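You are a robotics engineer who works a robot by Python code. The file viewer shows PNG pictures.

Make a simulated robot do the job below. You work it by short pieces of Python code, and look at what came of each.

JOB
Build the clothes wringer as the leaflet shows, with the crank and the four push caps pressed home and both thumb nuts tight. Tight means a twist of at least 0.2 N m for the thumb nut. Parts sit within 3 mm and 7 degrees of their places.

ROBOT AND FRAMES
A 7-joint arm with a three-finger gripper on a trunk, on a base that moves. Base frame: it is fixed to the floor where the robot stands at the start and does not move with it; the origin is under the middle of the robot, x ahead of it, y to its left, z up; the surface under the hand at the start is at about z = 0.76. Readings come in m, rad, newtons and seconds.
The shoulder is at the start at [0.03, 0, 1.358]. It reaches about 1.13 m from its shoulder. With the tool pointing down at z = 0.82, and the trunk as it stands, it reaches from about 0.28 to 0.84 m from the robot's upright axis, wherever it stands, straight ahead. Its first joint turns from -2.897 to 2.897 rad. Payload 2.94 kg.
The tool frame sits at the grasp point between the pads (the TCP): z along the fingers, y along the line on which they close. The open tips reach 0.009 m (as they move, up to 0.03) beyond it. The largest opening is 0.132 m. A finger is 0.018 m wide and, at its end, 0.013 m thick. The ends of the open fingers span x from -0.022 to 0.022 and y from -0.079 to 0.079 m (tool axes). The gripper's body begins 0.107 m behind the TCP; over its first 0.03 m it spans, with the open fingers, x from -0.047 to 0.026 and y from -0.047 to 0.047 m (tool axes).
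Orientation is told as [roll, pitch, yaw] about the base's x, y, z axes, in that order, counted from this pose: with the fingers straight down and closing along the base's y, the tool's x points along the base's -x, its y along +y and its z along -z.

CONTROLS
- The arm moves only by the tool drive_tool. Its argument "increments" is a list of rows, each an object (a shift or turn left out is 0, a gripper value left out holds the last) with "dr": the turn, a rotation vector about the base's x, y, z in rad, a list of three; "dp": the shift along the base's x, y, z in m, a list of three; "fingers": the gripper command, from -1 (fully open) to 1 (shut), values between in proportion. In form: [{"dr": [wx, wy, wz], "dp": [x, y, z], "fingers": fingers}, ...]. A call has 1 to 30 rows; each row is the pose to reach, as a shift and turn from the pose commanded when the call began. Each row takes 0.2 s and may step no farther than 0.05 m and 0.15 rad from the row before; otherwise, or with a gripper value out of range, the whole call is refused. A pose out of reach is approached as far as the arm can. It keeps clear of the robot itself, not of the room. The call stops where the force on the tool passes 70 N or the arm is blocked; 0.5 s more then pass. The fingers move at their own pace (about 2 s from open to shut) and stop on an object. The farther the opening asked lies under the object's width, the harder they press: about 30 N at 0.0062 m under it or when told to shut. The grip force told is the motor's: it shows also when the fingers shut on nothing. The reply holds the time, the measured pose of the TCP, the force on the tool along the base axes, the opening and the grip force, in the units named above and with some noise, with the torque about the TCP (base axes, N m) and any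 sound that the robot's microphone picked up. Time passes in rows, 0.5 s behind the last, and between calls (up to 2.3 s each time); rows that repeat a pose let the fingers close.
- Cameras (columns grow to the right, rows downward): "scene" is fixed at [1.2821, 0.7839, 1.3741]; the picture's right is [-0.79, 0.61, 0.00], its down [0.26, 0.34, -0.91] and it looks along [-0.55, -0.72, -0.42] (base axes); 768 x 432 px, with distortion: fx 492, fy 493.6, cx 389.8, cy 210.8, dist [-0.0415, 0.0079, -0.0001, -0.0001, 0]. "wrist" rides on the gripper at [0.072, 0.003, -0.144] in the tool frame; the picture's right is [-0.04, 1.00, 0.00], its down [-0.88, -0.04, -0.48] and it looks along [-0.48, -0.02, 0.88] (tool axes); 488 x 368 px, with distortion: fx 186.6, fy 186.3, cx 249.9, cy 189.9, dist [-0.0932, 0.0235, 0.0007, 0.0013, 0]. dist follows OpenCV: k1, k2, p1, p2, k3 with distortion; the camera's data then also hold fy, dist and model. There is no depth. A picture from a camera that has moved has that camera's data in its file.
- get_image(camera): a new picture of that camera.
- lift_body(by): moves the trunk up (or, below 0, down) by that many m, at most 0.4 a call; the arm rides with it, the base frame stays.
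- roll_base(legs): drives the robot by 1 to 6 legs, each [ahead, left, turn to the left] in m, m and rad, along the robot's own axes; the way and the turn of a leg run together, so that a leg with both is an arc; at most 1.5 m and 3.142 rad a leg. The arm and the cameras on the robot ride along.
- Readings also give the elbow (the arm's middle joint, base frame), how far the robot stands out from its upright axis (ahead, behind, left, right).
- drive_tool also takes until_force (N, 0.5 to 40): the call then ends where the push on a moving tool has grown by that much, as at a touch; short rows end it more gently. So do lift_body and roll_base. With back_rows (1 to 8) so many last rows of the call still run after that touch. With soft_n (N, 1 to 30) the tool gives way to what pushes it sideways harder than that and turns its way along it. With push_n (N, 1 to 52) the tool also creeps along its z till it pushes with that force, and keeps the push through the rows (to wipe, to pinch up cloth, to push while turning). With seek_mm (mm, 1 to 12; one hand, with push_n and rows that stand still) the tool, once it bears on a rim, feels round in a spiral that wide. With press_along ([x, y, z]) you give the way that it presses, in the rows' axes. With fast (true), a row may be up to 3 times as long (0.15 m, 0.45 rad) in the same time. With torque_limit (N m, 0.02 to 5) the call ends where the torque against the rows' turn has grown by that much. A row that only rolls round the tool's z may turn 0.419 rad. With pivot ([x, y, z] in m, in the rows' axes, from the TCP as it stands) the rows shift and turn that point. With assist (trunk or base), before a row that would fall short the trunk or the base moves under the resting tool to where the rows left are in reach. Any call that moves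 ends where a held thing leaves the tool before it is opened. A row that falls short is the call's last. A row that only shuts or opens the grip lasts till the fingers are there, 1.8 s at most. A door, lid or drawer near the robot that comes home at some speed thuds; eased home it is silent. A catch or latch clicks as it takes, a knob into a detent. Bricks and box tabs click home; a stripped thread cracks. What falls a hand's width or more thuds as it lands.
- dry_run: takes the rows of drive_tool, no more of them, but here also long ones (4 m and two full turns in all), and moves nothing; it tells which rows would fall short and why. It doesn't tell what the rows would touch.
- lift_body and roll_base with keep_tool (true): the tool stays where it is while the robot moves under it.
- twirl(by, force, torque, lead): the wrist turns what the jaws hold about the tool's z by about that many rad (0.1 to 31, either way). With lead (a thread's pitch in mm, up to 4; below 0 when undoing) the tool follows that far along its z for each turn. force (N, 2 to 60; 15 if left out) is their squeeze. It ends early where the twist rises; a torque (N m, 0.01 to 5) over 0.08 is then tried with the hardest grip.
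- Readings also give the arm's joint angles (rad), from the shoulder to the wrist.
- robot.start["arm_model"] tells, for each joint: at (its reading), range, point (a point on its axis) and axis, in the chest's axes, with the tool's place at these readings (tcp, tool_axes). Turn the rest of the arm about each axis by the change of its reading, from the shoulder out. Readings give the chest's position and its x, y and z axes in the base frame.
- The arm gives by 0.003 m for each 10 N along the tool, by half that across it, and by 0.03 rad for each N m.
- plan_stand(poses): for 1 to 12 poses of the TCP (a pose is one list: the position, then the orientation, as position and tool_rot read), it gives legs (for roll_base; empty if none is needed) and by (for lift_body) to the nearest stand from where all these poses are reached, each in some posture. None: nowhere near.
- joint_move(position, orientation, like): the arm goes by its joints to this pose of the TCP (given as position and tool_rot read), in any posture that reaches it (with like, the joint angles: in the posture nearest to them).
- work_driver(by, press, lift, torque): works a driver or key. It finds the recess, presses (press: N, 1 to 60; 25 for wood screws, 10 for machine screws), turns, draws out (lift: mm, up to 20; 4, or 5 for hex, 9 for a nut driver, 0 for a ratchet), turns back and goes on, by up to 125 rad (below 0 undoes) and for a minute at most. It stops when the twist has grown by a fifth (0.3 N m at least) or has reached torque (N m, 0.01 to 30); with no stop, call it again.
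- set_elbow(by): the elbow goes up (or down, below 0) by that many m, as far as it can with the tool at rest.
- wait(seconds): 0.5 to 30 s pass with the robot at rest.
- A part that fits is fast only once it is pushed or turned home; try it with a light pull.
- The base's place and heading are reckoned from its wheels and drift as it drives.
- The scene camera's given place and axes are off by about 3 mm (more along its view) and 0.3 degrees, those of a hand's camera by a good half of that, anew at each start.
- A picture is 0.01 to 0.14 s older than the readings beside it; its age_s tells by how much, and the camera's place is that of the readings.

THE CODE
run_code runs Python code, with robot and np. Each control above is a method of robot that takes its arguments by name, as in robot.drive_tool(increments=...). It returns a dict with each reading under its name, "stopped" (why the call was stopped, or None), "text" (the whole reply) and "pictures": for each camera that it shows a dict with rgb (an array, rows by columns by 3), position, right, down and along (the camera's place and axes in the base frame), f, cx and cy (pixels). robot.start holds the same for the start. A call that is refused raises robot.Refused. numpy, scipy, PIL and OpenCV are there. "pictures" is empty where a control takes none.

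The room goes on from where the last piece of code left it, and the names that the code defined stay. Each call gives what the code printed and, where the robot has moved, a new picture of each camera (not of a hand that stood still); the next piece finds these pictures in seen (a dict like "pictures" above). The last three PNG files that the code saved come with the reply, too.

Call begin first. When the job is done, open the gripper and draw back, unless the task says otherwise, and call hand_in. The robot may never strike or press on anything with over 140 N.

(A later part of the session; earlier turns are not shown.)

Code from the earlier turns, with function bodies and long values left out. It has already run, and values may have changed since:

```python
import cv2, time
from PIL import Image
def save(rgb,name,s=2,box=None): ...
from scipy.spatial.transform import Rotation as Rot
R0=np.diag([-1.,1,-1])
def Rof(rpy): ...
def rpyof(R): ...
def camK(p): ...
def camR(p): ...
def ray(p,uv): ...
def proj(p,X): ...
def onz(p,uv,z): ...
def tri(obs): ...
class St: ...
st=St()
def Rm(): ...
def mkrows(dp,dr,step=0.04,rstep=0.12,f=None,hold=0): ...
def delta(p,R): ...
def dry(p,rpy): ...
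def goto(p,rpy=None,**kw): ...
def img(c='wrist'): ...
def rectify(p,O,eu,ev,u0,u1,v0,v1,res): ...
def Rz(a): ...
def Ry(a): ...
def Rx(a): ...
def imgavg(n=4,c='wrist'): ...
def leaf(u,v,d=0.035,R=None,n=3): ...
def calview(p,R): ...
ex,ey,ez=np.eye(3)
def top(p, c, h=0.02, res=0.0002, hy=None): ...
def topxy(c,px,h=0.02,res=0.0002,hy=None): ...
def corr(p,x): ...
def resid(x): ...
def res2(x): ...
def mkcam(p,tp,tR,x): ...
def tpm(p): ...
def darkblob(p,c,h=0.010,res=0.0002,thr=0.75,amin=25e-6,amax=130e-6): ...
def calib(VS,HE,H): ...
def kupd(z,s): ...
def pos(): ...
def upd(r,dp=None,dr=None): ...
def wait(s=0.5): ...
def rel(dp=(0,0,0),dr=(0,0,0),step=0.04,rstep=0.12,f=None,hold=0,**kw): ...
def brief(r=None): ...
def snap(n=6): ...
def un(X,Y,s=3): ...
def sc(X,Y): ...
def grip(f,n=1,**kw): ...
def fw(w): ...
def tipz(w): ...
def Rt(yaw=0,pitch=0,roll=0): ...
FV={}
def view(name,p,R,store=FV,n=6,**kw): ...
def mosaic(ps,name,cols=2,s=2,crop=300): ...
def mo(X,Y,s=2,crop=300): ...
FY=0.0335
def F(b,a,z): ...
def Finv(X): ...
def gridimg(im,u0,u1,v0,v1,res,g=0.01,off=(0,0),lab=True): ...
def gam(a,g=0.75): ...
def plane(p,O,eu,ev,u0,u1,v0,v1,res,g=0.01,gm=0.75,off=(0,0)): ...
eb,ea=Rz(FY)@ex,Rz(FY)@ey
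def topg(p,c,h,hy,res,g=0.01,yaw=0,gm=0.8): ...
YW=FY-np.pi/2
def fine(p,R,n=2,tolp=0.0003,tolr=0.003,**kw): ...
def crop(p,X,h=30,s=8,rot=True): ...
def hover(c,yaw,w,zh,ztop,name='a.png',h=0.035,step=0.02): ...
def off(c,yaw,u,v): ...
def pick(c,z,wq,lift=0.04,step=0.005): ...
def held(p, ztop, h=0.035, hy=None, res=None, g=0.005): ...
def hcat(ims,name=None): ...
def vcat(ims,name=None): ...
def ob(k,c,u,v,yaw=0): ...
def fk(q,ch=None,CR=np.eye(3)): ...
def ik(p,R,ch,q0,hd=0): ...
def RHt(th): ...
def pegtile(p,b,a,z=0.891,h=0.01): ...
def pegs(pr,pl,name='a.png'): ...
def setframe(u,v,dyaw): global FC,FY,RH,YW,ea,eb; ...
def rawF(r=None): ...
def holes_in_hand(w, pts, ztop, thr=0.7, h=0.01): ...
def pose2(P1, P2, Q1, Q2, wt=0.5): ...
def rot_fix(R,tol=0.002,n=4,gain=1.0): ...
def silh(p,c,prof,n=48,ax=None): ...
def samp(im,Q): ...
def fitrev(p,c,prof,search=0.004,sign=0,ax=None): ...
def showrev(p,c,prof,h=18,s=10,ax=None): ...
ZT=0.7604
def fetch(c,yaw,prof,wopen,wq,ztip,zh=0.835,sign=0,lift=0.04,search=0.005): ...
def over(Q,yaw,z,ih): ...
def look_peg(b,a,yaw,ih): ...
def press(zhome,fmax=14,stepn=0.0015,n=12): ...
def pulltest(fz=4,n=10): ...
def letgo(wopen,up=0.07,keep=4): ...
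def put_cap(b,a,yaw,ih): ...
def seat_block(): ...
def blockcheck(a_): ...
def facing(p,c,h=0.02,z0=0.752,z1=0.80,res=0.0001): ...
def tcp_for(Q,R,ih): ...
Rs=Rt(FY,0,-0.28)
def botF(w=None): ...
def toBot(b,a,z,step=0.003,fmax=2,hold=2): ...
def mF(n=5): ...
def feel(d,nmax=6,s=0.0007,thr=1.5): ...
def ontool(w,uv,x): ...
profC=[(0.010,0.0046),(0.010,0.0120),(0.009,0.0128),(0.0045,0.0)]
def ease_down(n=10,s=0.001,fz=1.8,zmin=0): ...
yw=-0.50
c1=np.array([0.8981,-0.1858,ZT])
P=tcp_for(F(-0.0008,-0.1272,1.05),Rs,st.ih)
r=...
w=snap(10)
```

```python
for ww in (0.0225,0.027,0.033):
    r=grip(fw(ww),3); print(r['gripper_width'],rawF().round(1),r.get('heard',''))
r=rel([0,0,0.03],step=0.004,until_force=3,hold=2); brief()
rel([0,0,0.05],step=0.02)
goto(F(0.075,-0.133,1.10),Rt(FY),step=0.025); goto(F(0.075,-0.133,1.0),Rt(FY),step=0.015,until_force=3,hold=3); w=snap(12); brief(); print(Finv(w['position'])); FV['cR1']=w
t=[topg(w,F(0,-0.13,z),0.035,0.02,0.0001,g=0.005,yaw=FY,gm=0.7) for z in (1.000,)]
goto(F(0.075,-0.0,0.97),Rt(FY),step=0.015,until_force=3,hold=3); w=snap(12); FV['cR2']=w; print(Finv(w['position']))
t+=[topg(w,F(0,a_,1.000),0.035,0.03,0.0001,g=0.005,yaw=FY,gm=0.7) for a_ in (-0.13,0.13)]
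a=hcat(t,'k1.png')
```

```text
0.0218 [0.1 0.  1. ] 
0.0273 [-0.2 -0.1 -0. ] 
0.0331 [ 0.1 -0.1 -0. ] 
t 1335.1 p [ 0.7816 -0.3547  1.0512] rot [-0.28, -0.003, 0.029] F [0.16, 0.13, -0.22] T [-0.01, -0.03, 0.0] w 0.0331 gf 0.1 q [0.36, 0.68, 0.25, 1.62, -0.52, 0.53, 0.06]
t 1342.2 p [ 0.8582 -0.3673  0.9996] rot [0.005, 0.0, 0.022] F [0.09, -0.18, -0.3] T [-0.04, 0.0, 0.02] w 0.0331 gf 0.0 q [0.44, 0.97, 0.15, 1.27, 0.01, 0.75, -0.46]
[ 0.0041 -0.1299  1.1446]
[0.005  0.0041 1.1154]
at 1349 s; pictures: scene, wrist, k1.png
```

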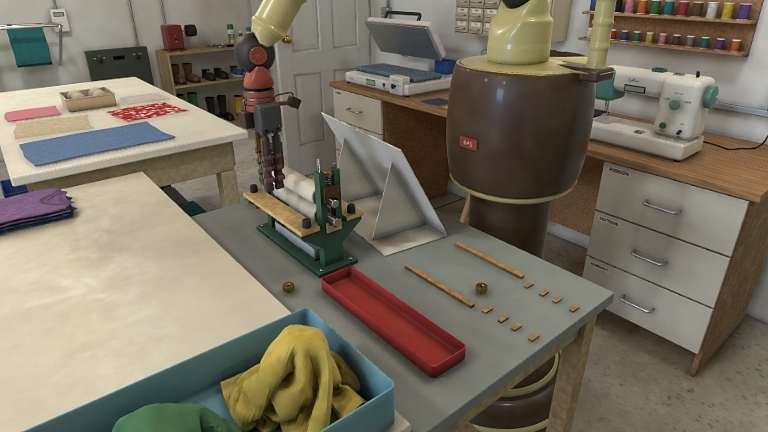

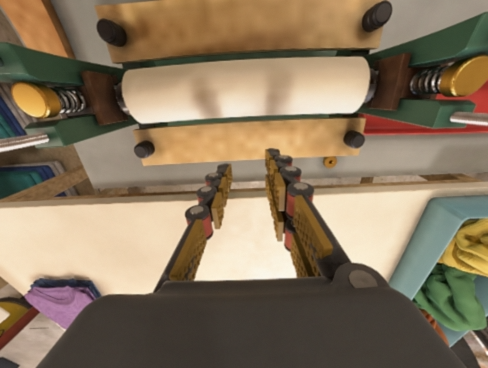

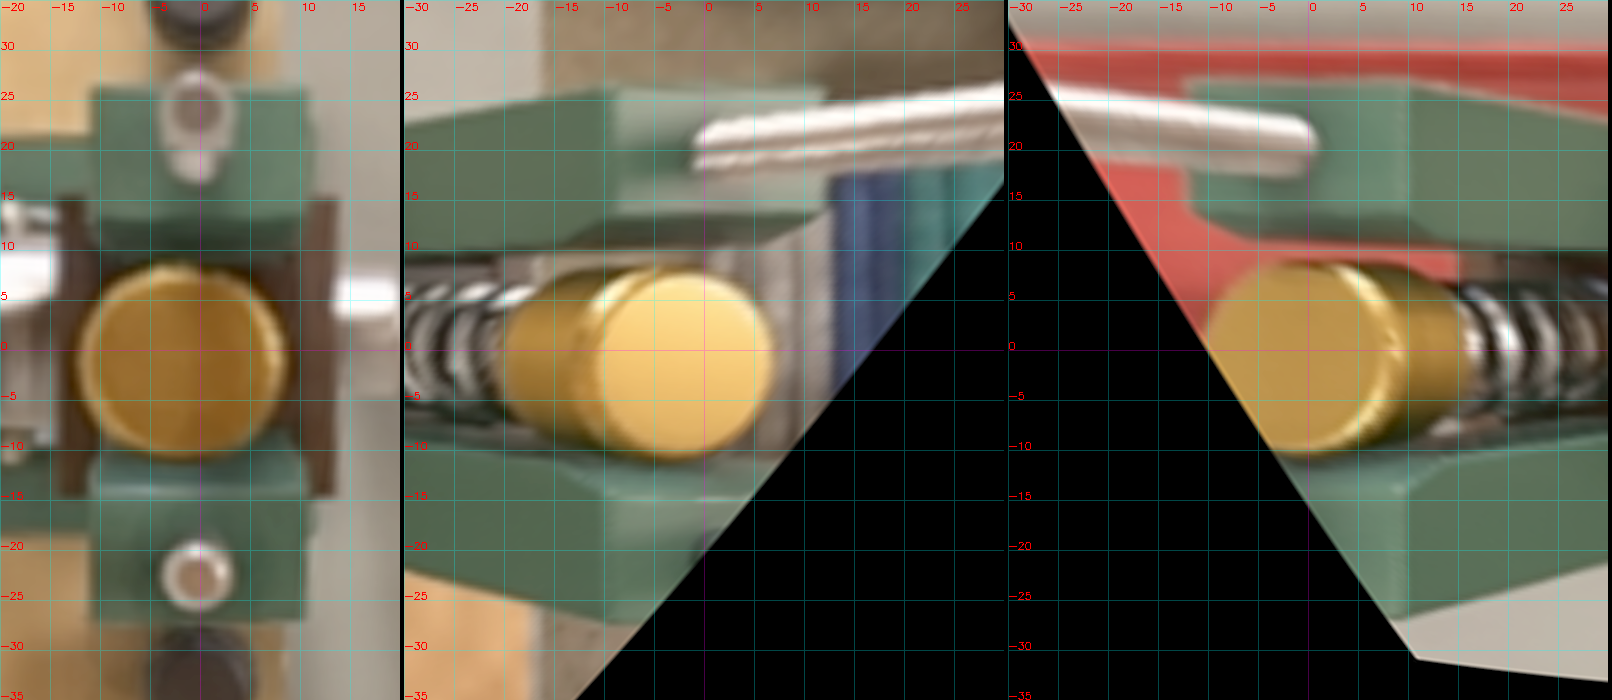

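```python
rel([0,0,0.14],step=0.025)
goto([0.85,-0.555,1.11],Rt(FY),step=0.03)
wF=view('tbF',[0.834,-0.552,0.88],Rt(FY),step=0.015,until_force=3,n=10)
goto([0.70,-0.565,0.92],Rt(FY),step=0.015,until_force=3)
wM=view('tbM',[0.66,-0.565,0.90],Rt(FY),step=0.012,until_force=3,n=10)
a=vcat([hcat([topg(wF,[0.763,-0.547,0.775],0.035,0.04,0.00012,g=0.005,yaw=0),topg(wM,[0.503,-0.553,0.775],0.035,0.04,0.00012,g=0.005,yaw=0)])],'k1.png')
Image.fromarray(topg(wM,[0.62,-0.52,0.775],0.18,0.10,0.0004,g=0.02,yaw=0)).save('k2.png')
```

```text
t 1364.3 p [ 0.8332 -0.5502  0.8799] rot [-0.003, 0.0, 0.026] F [-0.31, 0.09, -0.11] T [0.0, 0.03, -0.02] w 0.0331 gf 0.1 q [0.66, 1.38, 0.12, 0.77, -0.0, 0.87, -0.68]
t 1373.3 p [ 0.6597 -0.5643  0.8999] rot [0.003, 0.0, 0.024] F [0.39, 0.09, -0.13] T [-0.03, 0.03, 0.04] w 0.0331 gf 0.0 q [0.83, 1.03, 0.32, 1.24, 0.01, 0.55, -0.86]
at 1373 s; pictures: scene, wrist, k1.png, k2.png
```

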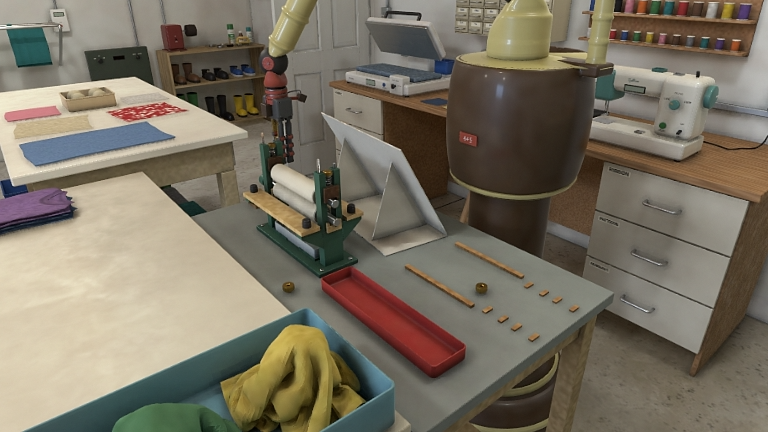

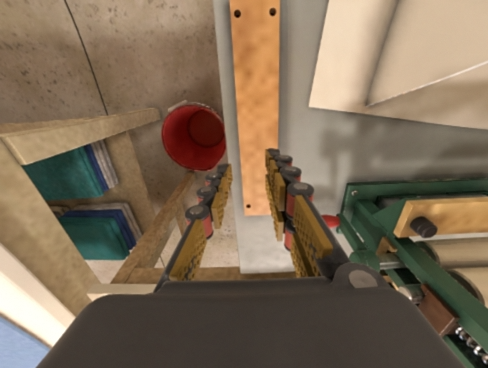

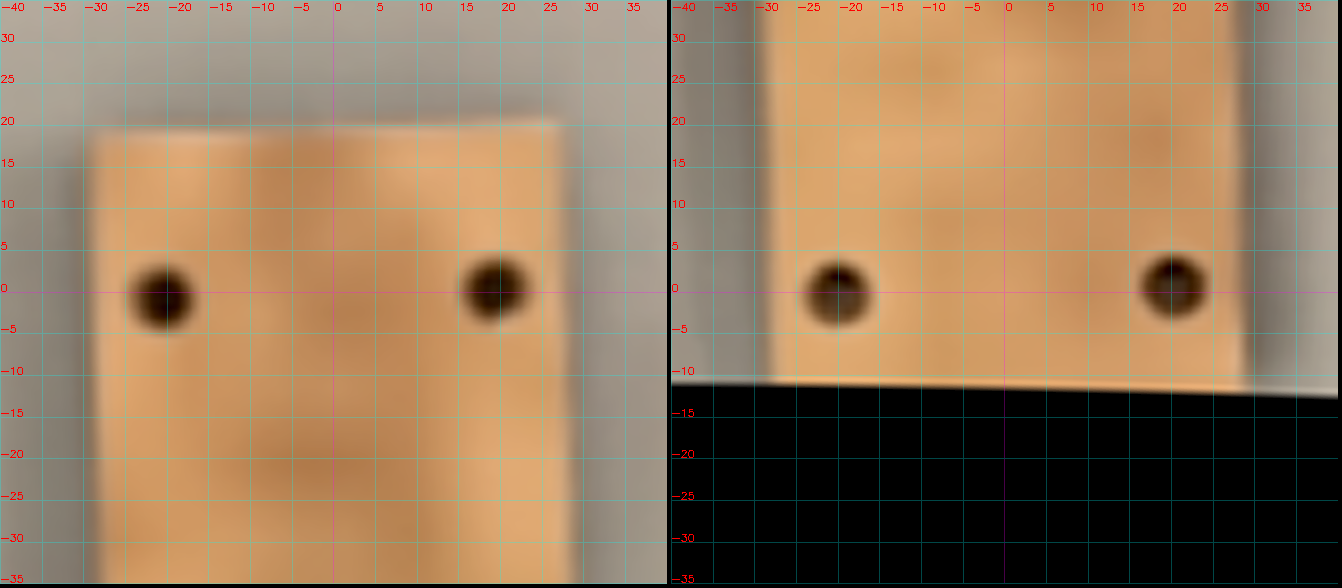

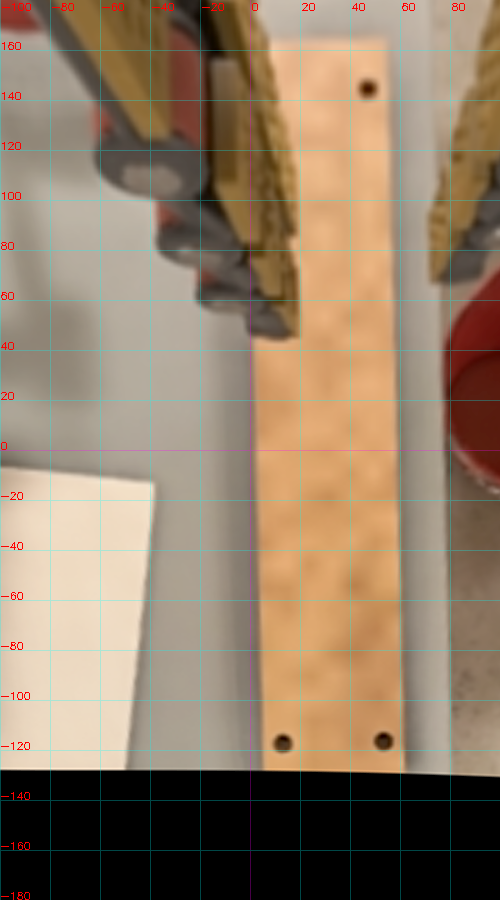

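```python
yb=0.0258; cb=np.array([0.633,-0.5499,0])-0.018*np.array([np.cos(yb),np.sin(yb),0])
grip(fw(0.072),2)
goto([cb[0],cb[1],0.90],Rt(yb),step=0.008,until_force=3)
r=goto([cb[0],cb[1],0.83],Rt(yb),step=0.006,until_force=3,hold=2); fine([cb[0],cb[1],0.83],Rt(yb),n=1); print(rot_fix(Rt(yb))); w=snap(8); brief()
s=imgavg(6,'scene')
a=hcat([topg(w,[cb[0],cb[1],0.775],0.06,0.06,0.0002,g=0.01,yaw=yb),crop(s,[cb[0],cb[1],1.02],h=60,s=5,rot=False)],'k1.png')
```

```text
[0.     0.     0.0058]
t 1384.5 p [ 0.6136 -0.5508  0.8301] rot [0.0, 0.0, 0.02] F [0.36, 0.06, -0.13] T [-0.02, 0.0, 0.01] w 0.0718 gf 0.1 q [0.87, 1.09, 0.38, 1.24, 0.0, 0.42, -0.89]
at 1385 s; pictures: scene, wrist, k1.png
```

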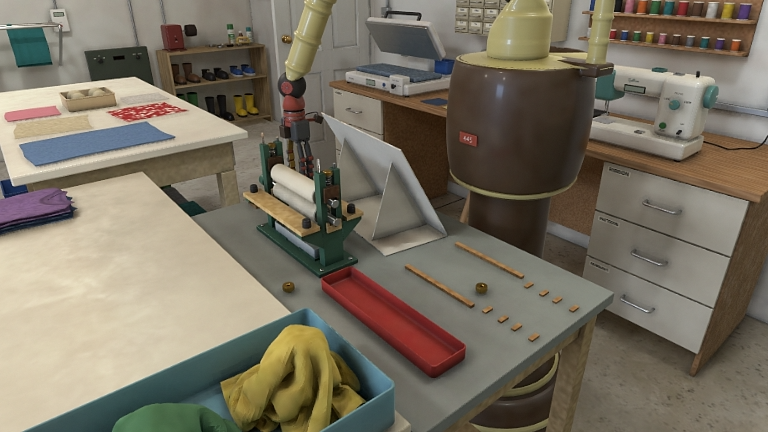

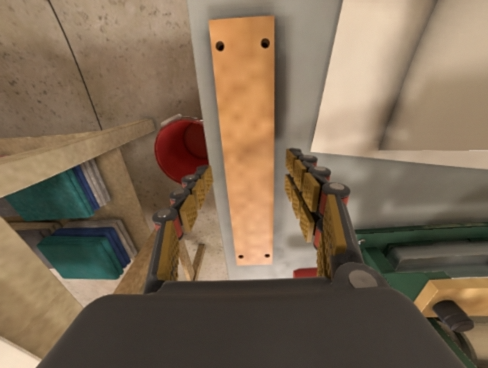

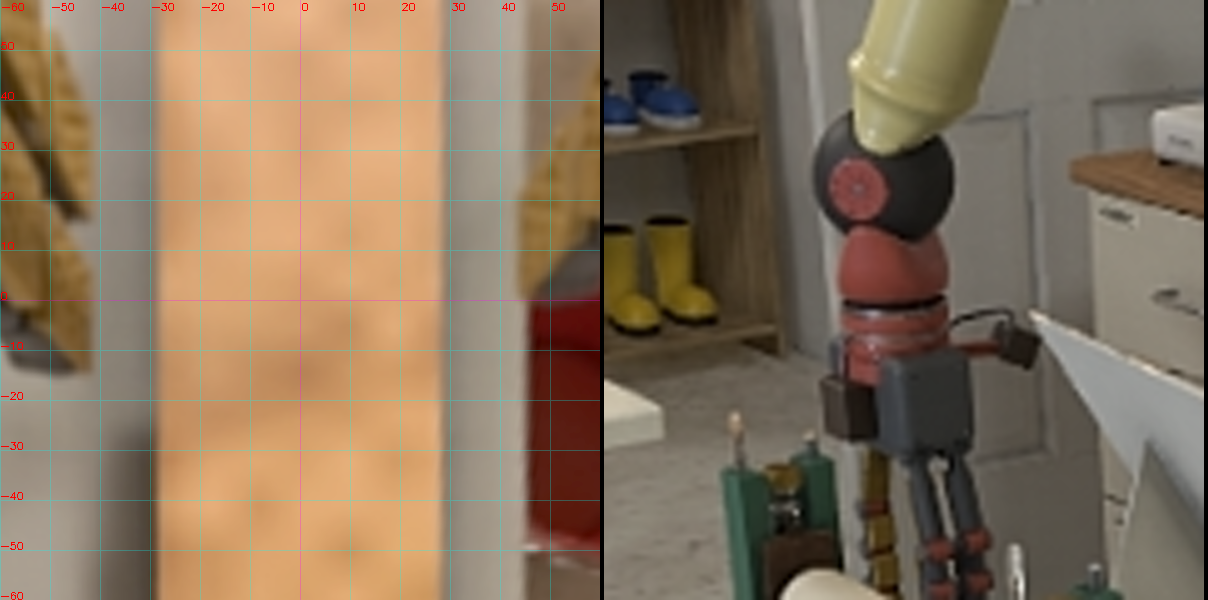

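```python
rel([0,0,0],[0,0,0.005],hold=2); brief()
w=pick(np.array([cb[0],cb[1]+0.0003]),ZT+0.0025+tipz(0.056),0.045,lift=0.04)
if w is not None:
    pts=[(0.112,0.02),(0.112,-0.02),(-0.148,0.02),(-0.148,-0.02)]
    H,t=holes_in_hand(w,pts,0.775); a=hcat([cv2.resize(x,(300,300),interpolation=cv2.INTER_CUBIC) for x in t],'k1.png')
```

```text
t 1385.2 p [ 0.6136 -0.5509  0.83  ] rot [0.0, 0.0, 0.02] F [-0.16, 0.02, -0.19] T [-0.01, 0.04, 0.01] w 0.0718 gf 0.0 q [0.87, 1.09, 0.38, 1.24, 0.0, 0.42, -0.89]
t 1387.7 p [ 0.6155 -0.5503  0.7925] rot [0.0, 0.0, 0.02] F [1.0, 1.0, 0.5] T [-0.02, -0.01, -0.02] w 0.0718 gf 0.0 q [0.87, 1.18, 0.38, 1.18, 0.0, 0.4, -0.89]
t 1389.5 p [ 0.6152 -0.5499  0.7927] rot [0.001, 0.001, 0.031] F [-0.13, 0.24, 0.19] T [0.04, 0.03, 0.0] w 0.0558 gf 29.7 q [0.87, 1.18, 0.38, 1.18, 0.0, 0.4, -0.9]
t 1390.8 p [ 0.6152 -0.55    0.8326] rot [0.001, 0.001, 0.031] F [-0.21, 0.03, -0.89] T [0.02, 0.03, 0.02] w 0.0558 gf 29.7 q [0.87, 1.09, 0.39, 1.24, 0.0, 0.42, -0.9]
[0.1128 0.0208 0.0177] 0.007801336439248137
[ 0.113  -0.0198  0.0177] 0.007801336439248137
None None
None None
at 1391 s; pictures: scene, wrist, k1.png
```

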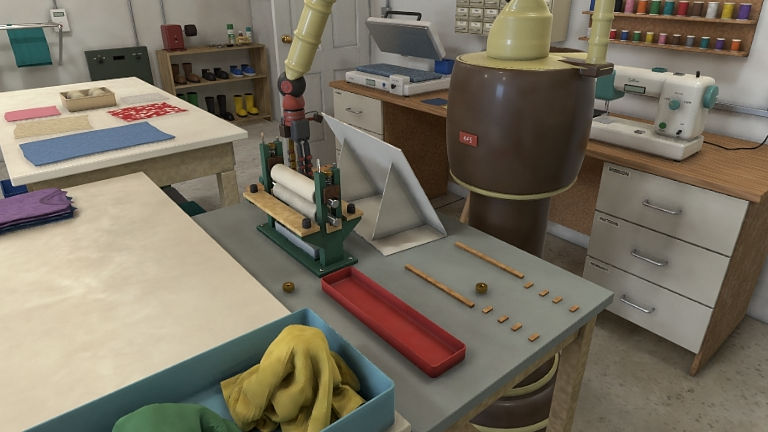

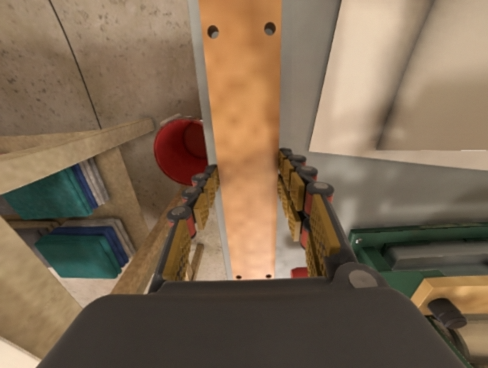

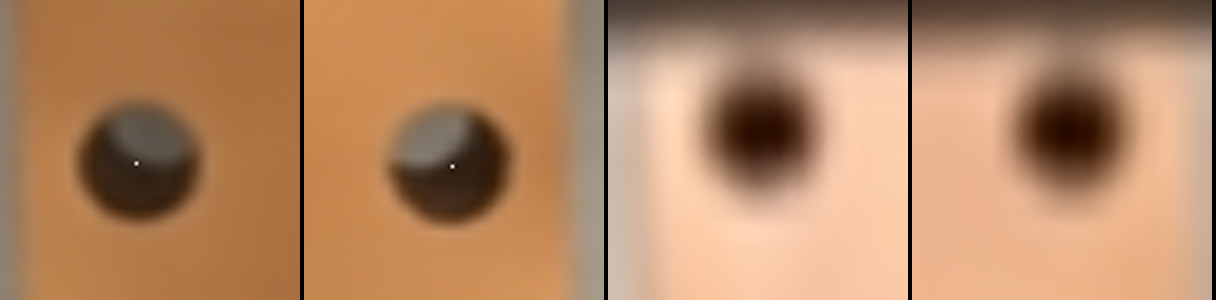

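```python
r=rel([0,0,1.11-pos()[2]],step=0.015,until_force=5); brief()
assert not r['stopped']
HB=np.array([[0.1125,0.0205,0.0323],[0.1125,-0.01955,0.0323],[-0.1475,0.01955,0.0323],[-0.1475,-0.0205,0.0323]])
Pb,ybar=pose2((HB[0]+HB[1])/2,(HB[2]+HB[3])/2,F(0,0.13,0),F(0,-0.13,0)); print(Pb,ybar,YW)
dry([Pb[0],Pb[1],1.07],[0,0,ybar])
goto([0.74,-0.42,1.11],Rt(-0.6),step=0.02,rstep=0.08); goto([Pb[0]+0.062,Pb[1],1.11],Rt(ybar),step=0.02,rstep=0.08); brief()
w=view('bar1',np.array([Pb[0],Pb[1],1.075])+eb*0.062,Rt(ybar),step=0.01,until_force=3,n=12)
a=vcat([hcat([topg(w,F(b,a_,z),0.012,0.012,0.00006,g=0.002,yaw=FY) for a_ in (0.13,-0.13) for b,z in ((-0.02,1.013),(0.02,1.031))])],'k1.png')
```

```text
t 1402.2 p [ 0.6153 -0.5502  1.1107] rot [0.001, 0.001, 0.031] F [-1.0, -0.6, -1.7] T [0.0, 0.01, 0.0] w 0.0558 gf 30.2 q [0.87, 0.6, 0.32, 1.5, 0.0, 0.71, -0.9]
[ 0.7792 -0.2176  0.    ] -1.5416424969012563 -1.5452963267948965
every row is in reach
t 1408.5 p [ 0.842  -0.2173  1.1094] rot [-0.005, 0.002, -1.552] F [0.0, -0.1, -1.4] T [0.02, 0.03, 0.02] w 0.0558 gf 30.2 q [0.24, 0.64, 0.32, 1.43, 0.0, 0.75, 1.32]
t 1410.8 p [ 0.8414 -0.2163  1.0747] rot [-0.001, -0.004, -1.543] F [0.02, -0.15, -2.11] T [0.01, 0.02, 0.01] w 0.0558 gf 30.3 q [0.24, 0.68, 0.35, 1.42, -0.0, 0.7, 1.31]
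at 1411 s; pictures: scene, wrist, k1.png
```

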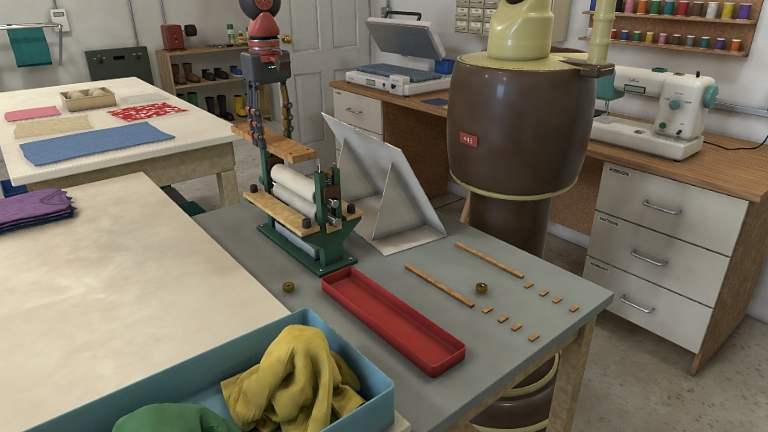

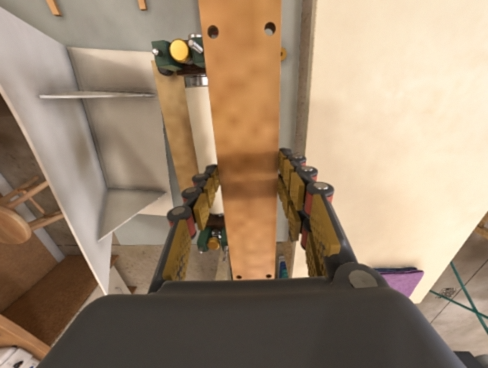

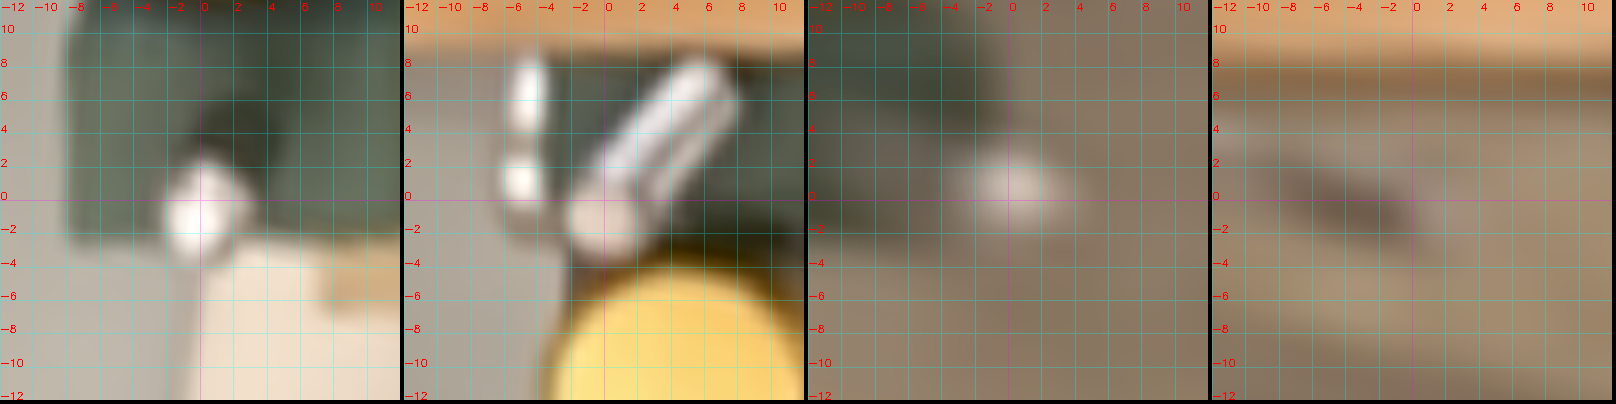

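```python
w=view('bar2',np.array([Pb[0],Pb[1],1.075])-eb*0.066,Rt(ybar),step=0.012,until_force=3,n=12)
def four(w): return hcat([topg(w,F(b,a_,z),0.012,0.012,0.00006,g=0.002,yaw=FY) for a_ in (0.13,-0.13) for b,z in ((-0.02,1.013),(0.02,1.031))])
a=vcat([four(w)],'k1.png')
a=vcat([hcat([crop(FV[k],F(0,-0.13,1.02),h=22,s=14) for k in ('bar1','bar2')])],'k2.png')
```

```text
t 1416.9 p [ 0.7135 -0.2187  1.0744] rot [0.0, -0.003, -1.536] F [0.15, 0.29, -1.76] T [0.05, -0.02, -0.01] w 0.0558 gf 30.0 q [0.3, 0.44, 0.48, 1.73, 0.0, 0.48, 1.24]
at 1417 s; pictures: scene, wrist, k1.png, k2.png
```

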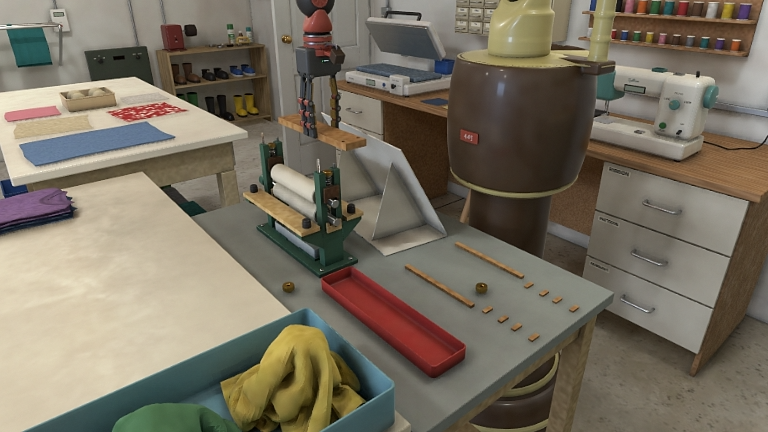

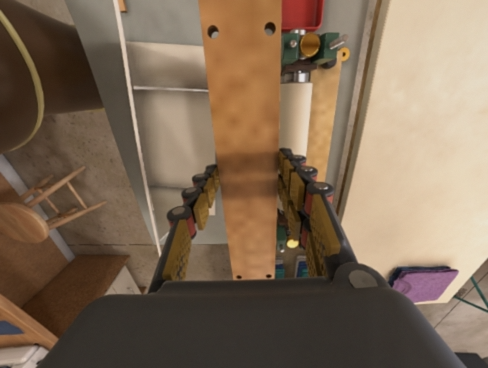

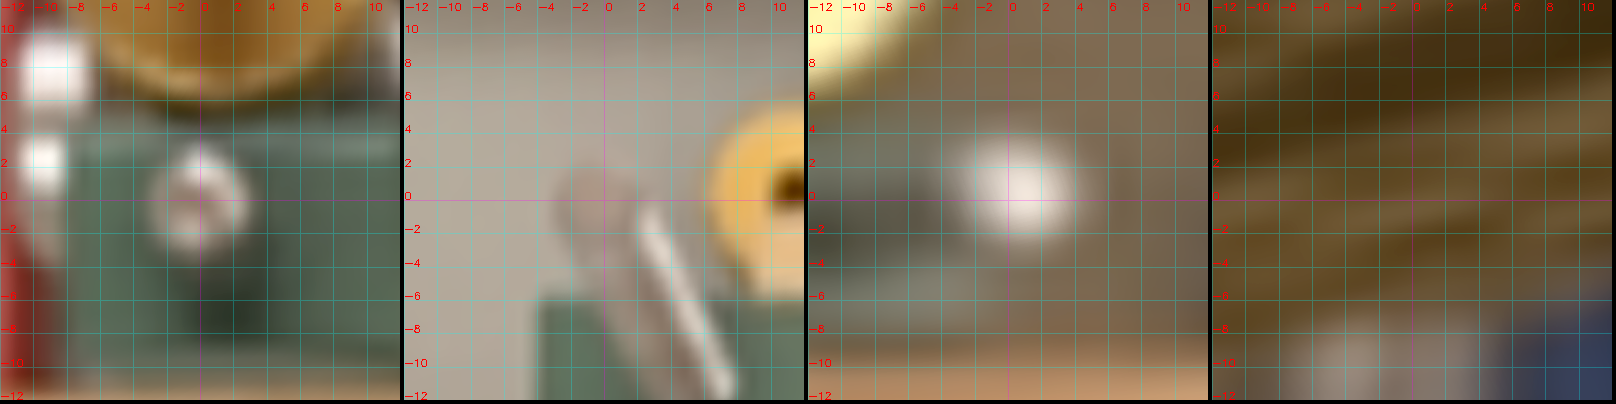

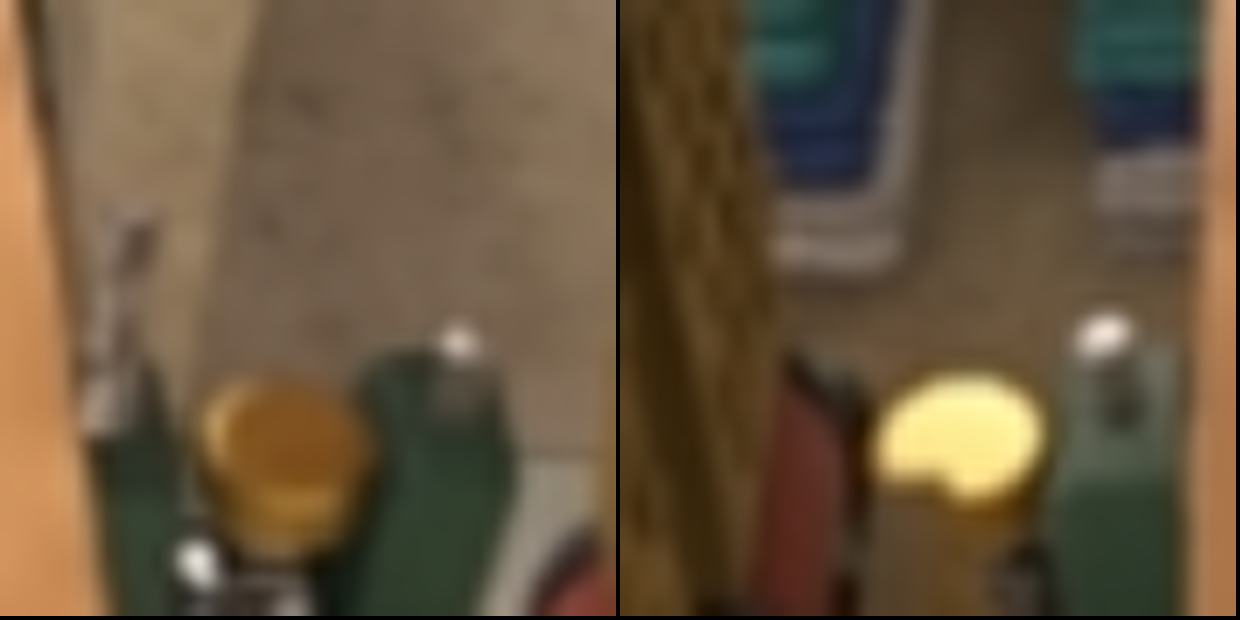

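```python
QL=F(-0.0006,0.13015,0); QR=F(0.0005,-0.1303,0)
Pb,ybar=pose2((HB[0]+HB[1])/2,(HB[2]+HB[3])/2,QL,QR); print(Pb,ybar)
goto([Pb[0],Pb[1],1.075],Rt(ybar),step=0.012,hold=2); print(rot_fix(Rt(ybar),tol=0.002,n=5,gain=0.7))
fine([Pb[0],Pb[1],1.0675],Rt(ybar),n=2,tolr=0.01,until_force=2)
def holesF(): return np.array([Finv(pos()+Rm()@h) for h in HB])*1000
for i in range(3): wait(0.5)
w=snap(12); brief(); print(holesF().round(1))
a=hcat([topg(w,F(b,0.13,z),0.012,0.012,0.00006,g=0.002,yaw=FY) for b,z in ((0.02,1.031),(0.02,1.051),(-0.02,1.013),(-0.02,1.051))],'k1.png')
```

```text
[ 0.7791 -0.2177  0.    ] -1.5374190626159299
[ 0.001  -0.001   0.0006]
t 1423.6 p [ 0.7795 -0.2176  1.0674] rot [0.003, 0.007, -1.531] F [0.23, 0.2, -1.83] T [0.05, 0.01, -0.01] w 0.0558 gf 29.3 q [0.26, 0.56, 0.43, 1.57, 0.02, 0.57, 1.25]
[[  19.2  130.5 1035.9]
 [ -20.9  129.9 1035.8]
 [  21.9 -129.5 1034.1]
 [ -18.1 -130.1 1034. ]]
at 1424 s; pictures: scene, wrist, k1.png
```

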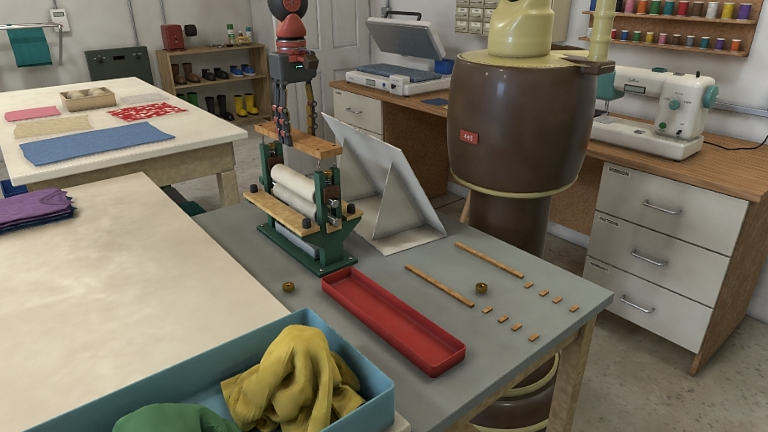

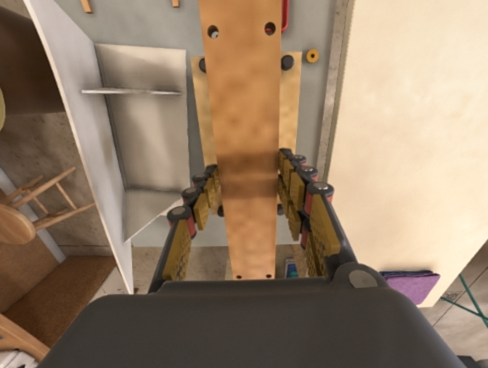

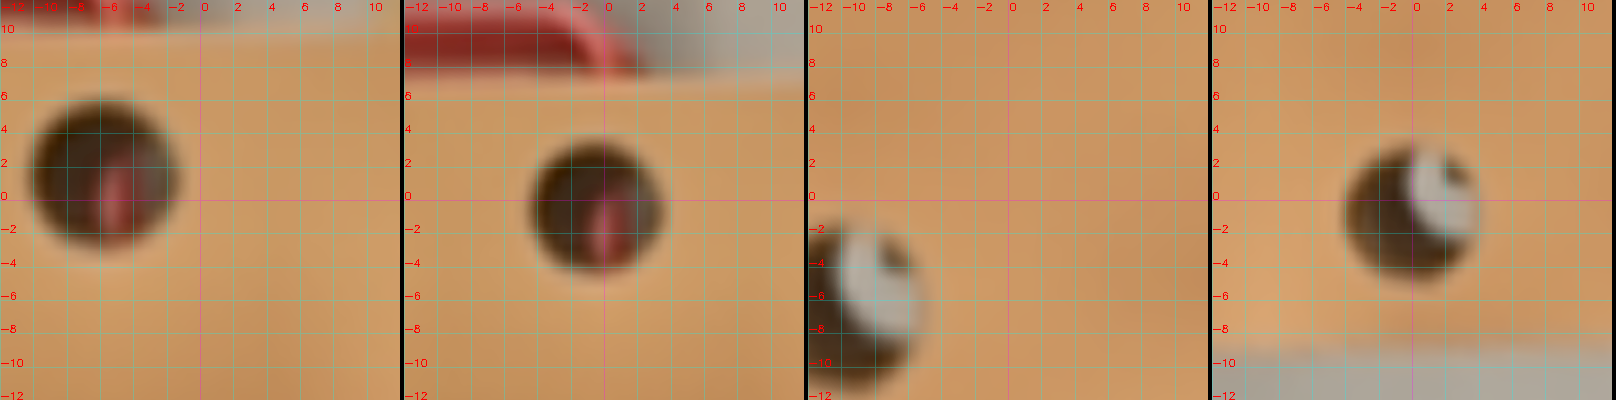

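```python
tg=np.array([[19.4,130.15],[-20.6,130.15],[20.5,-130.3],[-19.5,-130.3]])
def trim(n=6):
    for i in range(n):
        dr=Rot.from_matrix(Rt(ybar)@Rm().T).as_rotvec(); e=(tg-holesF()[:,:2]).mean(0)*1e-3
        print(dr.round(4),(e*1000).round(2))
        if abs(dr[2])<0.002 and np.abs(dr[:2]).max()<0.004 and np.abs(e).max()<0.00035: break
        d=np.where(np.abs(dr)>np.array([0.003,0.003,0.0018]),dr*0.6,0)
        rel((eb*e[0]+ea*e[1]) if np.abs(e).max()>0.0003 else [0,0,0],d,hold=3)
trim(); print(holesF().round(1)); brief()
```

```text
[-0.0071  0.0027 -0.0064] [-0.59 -0.29]
[ 0.005   0.0012 -0.0004] [0.4 0.3]
[0.0029 0.0021 0.0006] [ 0.03 -0.16]
[[  19.5  130.2 1035.2]
 [ -20.6  129.9 1035.1]
 [  20.4 -129.8 1036. ]
 [ -19.6 -130.1 1035.9]]
t 1425.4 p [ 0.779  -0.2174  1.0678] rot [0.002, -0.003, -1.538] F [0.02, -0.11, -1.4] T [0.05, -0.03, -0.02] w 0.0558 gf 29.8 q [0.26, 0.56, 0.43, 1.57, -0.0, 0.57, 1.28]
at 1425 s; pictures: scene, wrist
```

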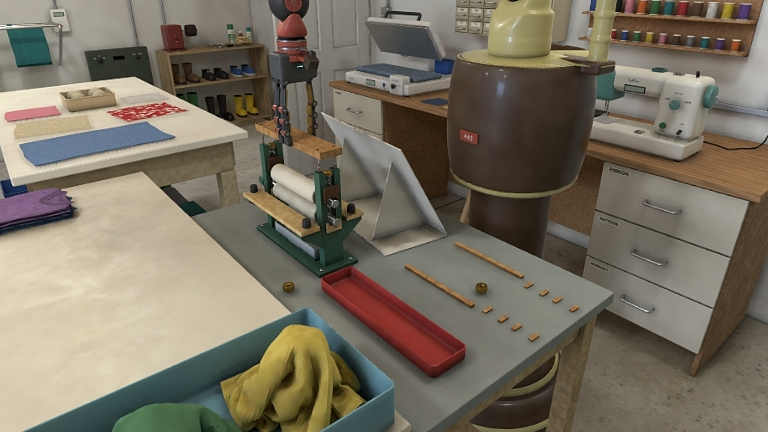

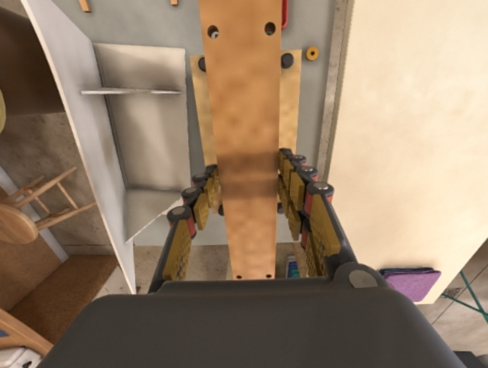

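```python
wait(1.5); Fb=rawF().copy(); Tb=np.array(st.r['wrist_torque']); print(Fb,Tb)
def lowerbar(n,s=0.002):
    for i in range(n):
        r=rel([0,0,-s],step=0.001,hold=4); f_=rawF()-Fb; T_=np.array(r['wrist_torque'])-Tb; h=holesF()
        print(h[:,2].mean().round(1),(h[:,:2]-tg)[[0,2]].round(1).tolist(),f_.round(1),T_.round(2),r.get('heard',''))
        if np.linalg.norm(f_)>1.6 or np.linalg.norm(T_)>0.16: return False
    return True
ok=lowerbar(19)
```

```text
[-0.09  0.11 -1.79] [0.04 0.03 0.  ]
1033.4 [[0.1, -0.1], [-0.0, 0.3]] [ 0.  -0.4 -0.1] [-0.02  0.    0.02] 
1031.1 [[0.3, -0.3], [0.2, 0.2]] [ 0.3 -0.3 -0.1] [ 0.01 -0.03 -0.01] 
1029.4 [[0.1, 0.1], [-0.0, 0.6]] [ 0.2 -0.3 -0.1] [-0.02 -0.03  0.04] 
1027.3 [[-0.2, 0.2], [-0.4, 0.6]] [ 0.3 -0.   0. ] [-0.01 -0.03  0.  ] 
1025.2 [[-0.1, 0.2], [-0.3, 0.7]] [-0.1 -0.  -0.2] [ 0.02 -0.03 -0.02] 
1023.6 [[-0.2, 0.3], [-0.3, 0.7]] [ 0.4  0.4 -0.3] [-0.04 -0.01  0.01] 
1021.6 [[-0.0, 0.1], [-0.2, 0.6]] [ 0.   0.2 -0.1] [-0.04 -0.04 -0.01] 
1019.9 [[0.1, -0.2], [-0.0, 0.3]] [-0.1 -0.2  0.2] [ 0.   -0.01 -0.03] 
1018.2 [[0.0, -0.5], [-0.1, -0.0]] [ 0.1 -0.1 -0.1] [-0.03 -0.03  0.03] 
1016.2 [[-0.4, -0.3], [-0.5, 0.1]] [ 0.5  0.  -0.1] [-0.03 -0.03 -0.04] 
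1014.1 [[-0.4, -0.3], [-0.5, 0.2]] [ 0.3 -0.1 -0.2] [ 0.01 -0.04  0.01] 
1012.4 [[-0.5, -0.1], [-0.6, 0.4]] [ 0.2 -0.   0.1] [ 0.   -0.03  0.01] 
1010.3 [[-0.4, -0.3], [-0.6, 0.2]] [ 0.4 -0.3 -0.3] [-0.01 -0.04 -0.06] 
1008.2 [[-0.1, -0.3], [-0.5, 0.2]] [ 0.1 -0.3 -0.1] [0.03 0.   0.04] 
1006.0 [[-0.5, -0.0], [-0.2, 0.4]] [ 0.6  0.  -0.1] [-0.01 -0.06 -0.07] 
1003.8 [[-0.6, 0.0], [-0.2, 0.5]] [ 0.8 -0.4  0.1] [-0.03 -0.06 -0.16]
at 1448 s; pictures: scene, wrist
```

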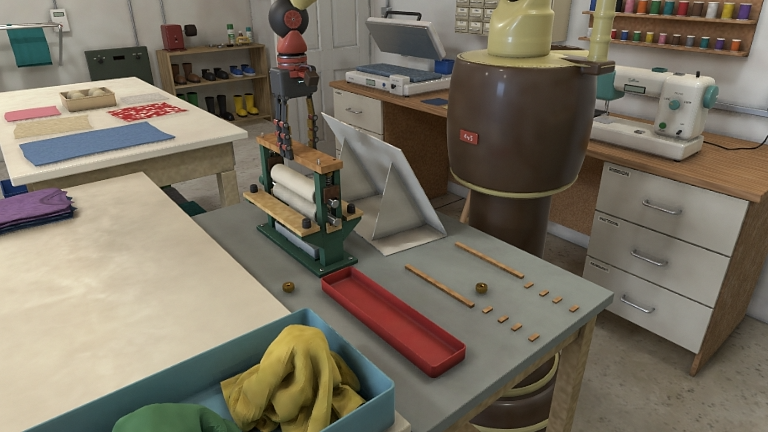

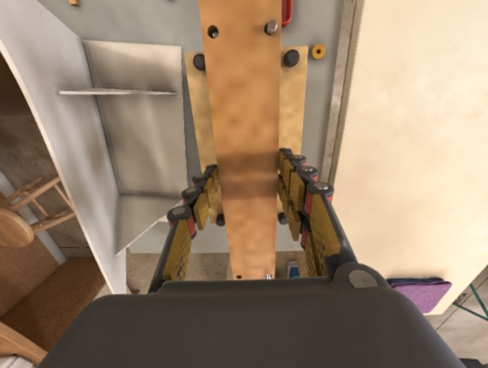

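```python
rel(eb*0.0003,hold=2)
for i in range(6):
    r=rel([0,0,-0.001],step=0.001,hold=4); f_=rawF()-Fb; T_=np.array(r['wrist_torque'])-Tb; h=holesF()
    print(h[:,2].round(1),f_.round(1),T_.round(2),r.get('heard',''))
    if f_[2]>4 or np.linalg.norm(T_)>0.35: break
```

```text
[1003.1 1003.2 1002.3 1002.4] [ 0.5 -0.3 -0.1] [ 0.   -0.04 -0.15] 
[1002.5 1002.6 1001.7 1001.8] [ 0.7  0.2 -0.4] [-0.01 -0.09 -0.15] 
[1001.8 1002.  1001.1 1001.3] [-0.7 -0.1  2.1] [-0.25 -0.04 -0.24] 
[1001.2 1001.1 1001.2 1001.1] [-1.2 -1.2  5.3] [ 0.09 -0.18  0.  ]
at 1453 s; pictures: scene, wrist
```

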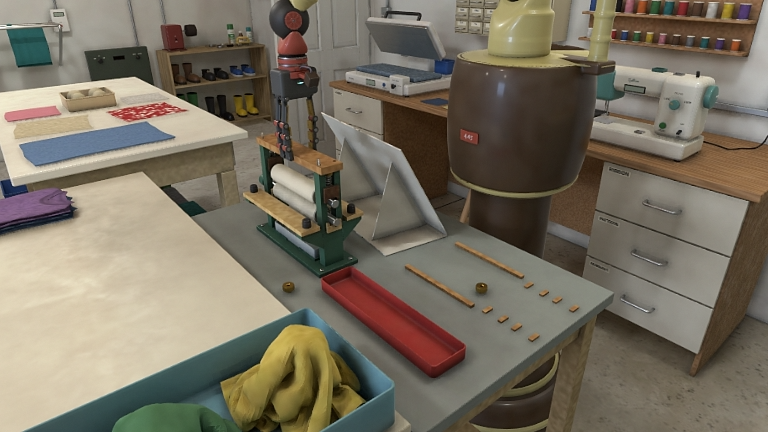

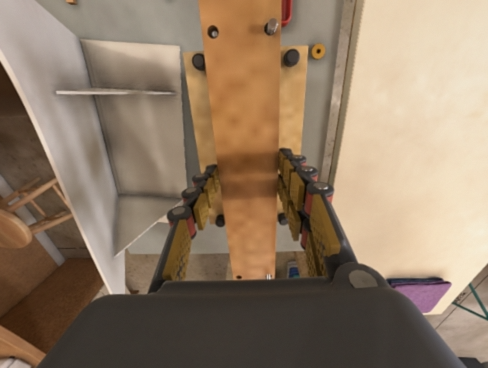

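```python
grip(fw(0.074),3); print(rawF().round(1)); rel([0,0,0.03],step=0.005,until_force=3); rel([0,0,0.04],step=0.02)
grip(fw(0.040),2)
goto(F(0.02,-0.10,1.11),Rt(FY),step=0.02,rstep=0.1); 
t=[]
for a_ in (-0.13,0.13):
    goto(F(0.09,a_,1.11),Rt(FY),step=0.025)
    w=view('st%d'%np.sign(a_),F(0.09,a_-0.004,1.04),Rt(FY),step=0.012,until_force=3,n=12); print(Finv(w['position']))
    t.append(topg(w,F(0,a_,1.0175),0.035,0.025,0.0001,g=0.005,yaw=FY)); t.append(topg(w,F(0.02,a_,1.031),0.0175,0.0125,0.00005,g=0.002,yaw=FY))
    rel([0,0,0.07],step=0.02)
a=hcat(t,'k1.png')
```

```text
[-0.3 -0.1 -0.1]
t 1468.9 p [ 0.8738 -0.366   1.0399] rot [0.003, 0.002, 0.023] F [0.27, 0.33, 0.09] T [0.04, -0.01, 0.0] w 0.0402 gf 0.0 q [0.42, 0.91, 0.3, 1.12, 0.0, 0.81, -0.45]
[ 0.02   -0.1288  1.185 ]
t 1477.2 p [ 0.8656 -0.106   1.0402] rot [-0.003, 0.003, 0.032] F [-0.04, -0.19, 0.31] T [0.01, -0.04, -0.02] w 0.0402 gf 0.1 q [0.06, 0.73, 0.41, 1.33, -0.0, 0.67, -0.09]
[0.0185 0.1315 1.1854]
at 1479 s; pictures: scene, wrist
```

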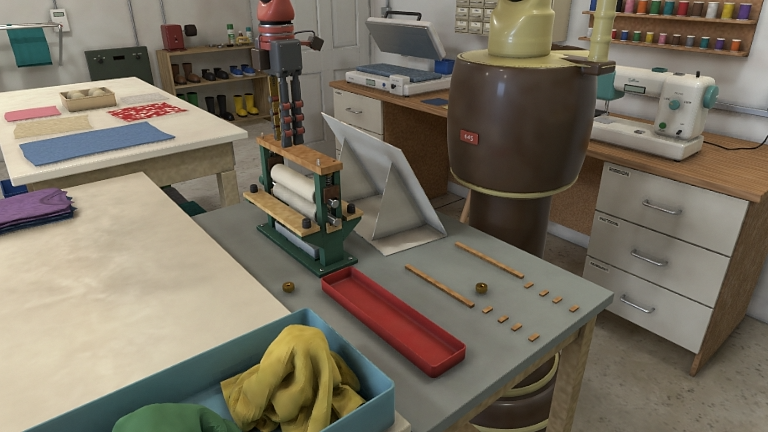

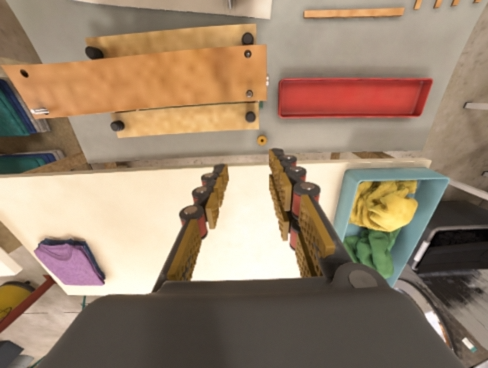

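```python
a=hcat([cv2.resize(np.asarray(x).astype(np.uint8),None,fx=0.75,fy=0.75,interpolation=cv2.INTER_AREA) for x in t],'k2.png')
```

```text
at 1479 s; pictures: k2.png
```

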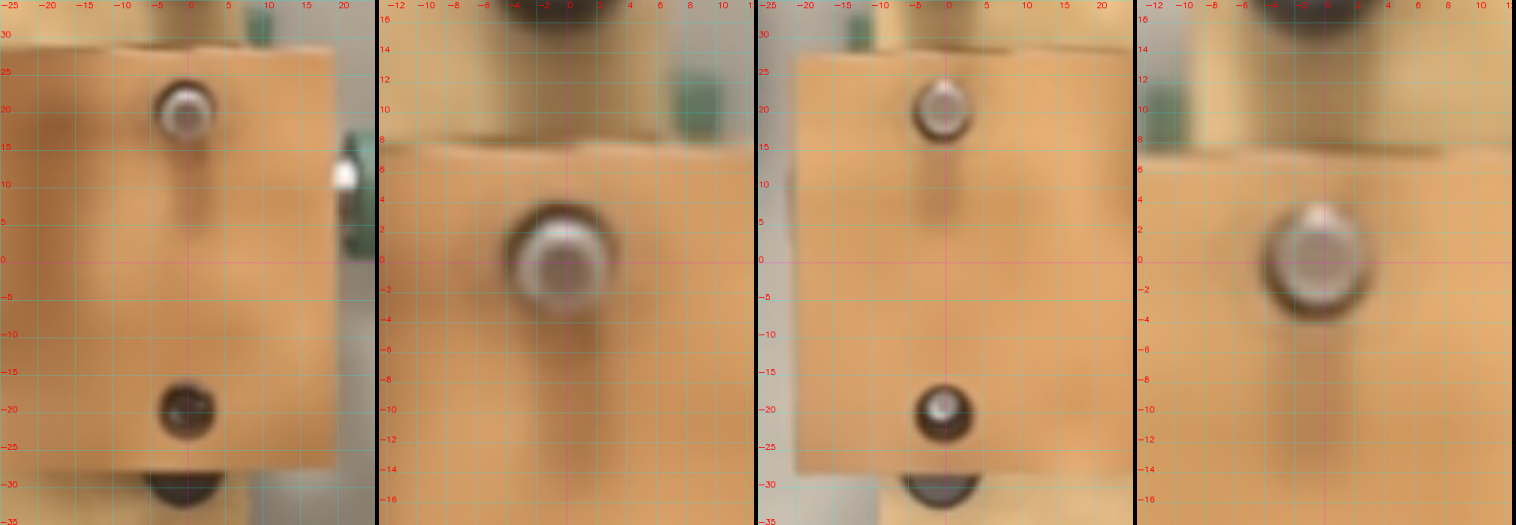

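```python
s=imgavg(12,'scene')
t=[crop(s,[0.9075,-0.0753,0.767],h=14,s=14,rot=False),crop(s,[0.575,0.19,0.767],h=14,s=14,rot=False),facing(FV['c2b'],[0.575,0.193],h=0.025,z0=0.745,z1=0.79,res=0.00012)]
a=hcat(t,'k1.png')
yw=-0.50; grip(fw(0.038),2)
goto([0.915,-0.075,1.11],Rt(yw),step=0.02); goto([0.9075,-0.0753,0.92],Rt(yw),step=0.015,until_force=3)
r=goto([0.9075,-0.0753,0.835],Rt(yw),step=0.006,until_force=3,hold=2); brief()
if not r['stopped']: fine([0.9075,-0.0753,0.835],Rt(yw),n=1)
w=snap(12); profN=[(0.0125,0.0),(0.0125,0.012)]
c1,sc_=fitrev(w,[0.9075,-0.0753,ZT],profN,0.004); print(c1,sc_)
a=hcat([showrev(w,c1,profN,h=25,s=10),topg(w,[c1[0],c1[1],0.7724],0.025,0.025,0.0001,g=0.005,yaw=yw)],'k2.png')
```

```text
t 1493.9 p [ 0.9077 -0.076   0.835 ] rot [0.0, 0.0, -0.502] F [-0.15, 0.07, 0.31] T [0.0, 0.01, -0.01] w 0.0386 gf 0.0 q [0.02, 1.19, 0.39, 0.96, 0.0, 0.59, 0.48]
[ 0.9091 -0.0762  0.7604] 1.416041170895889
at 1495 s; pictures: scene, wrist, k1.png, k2.png
```

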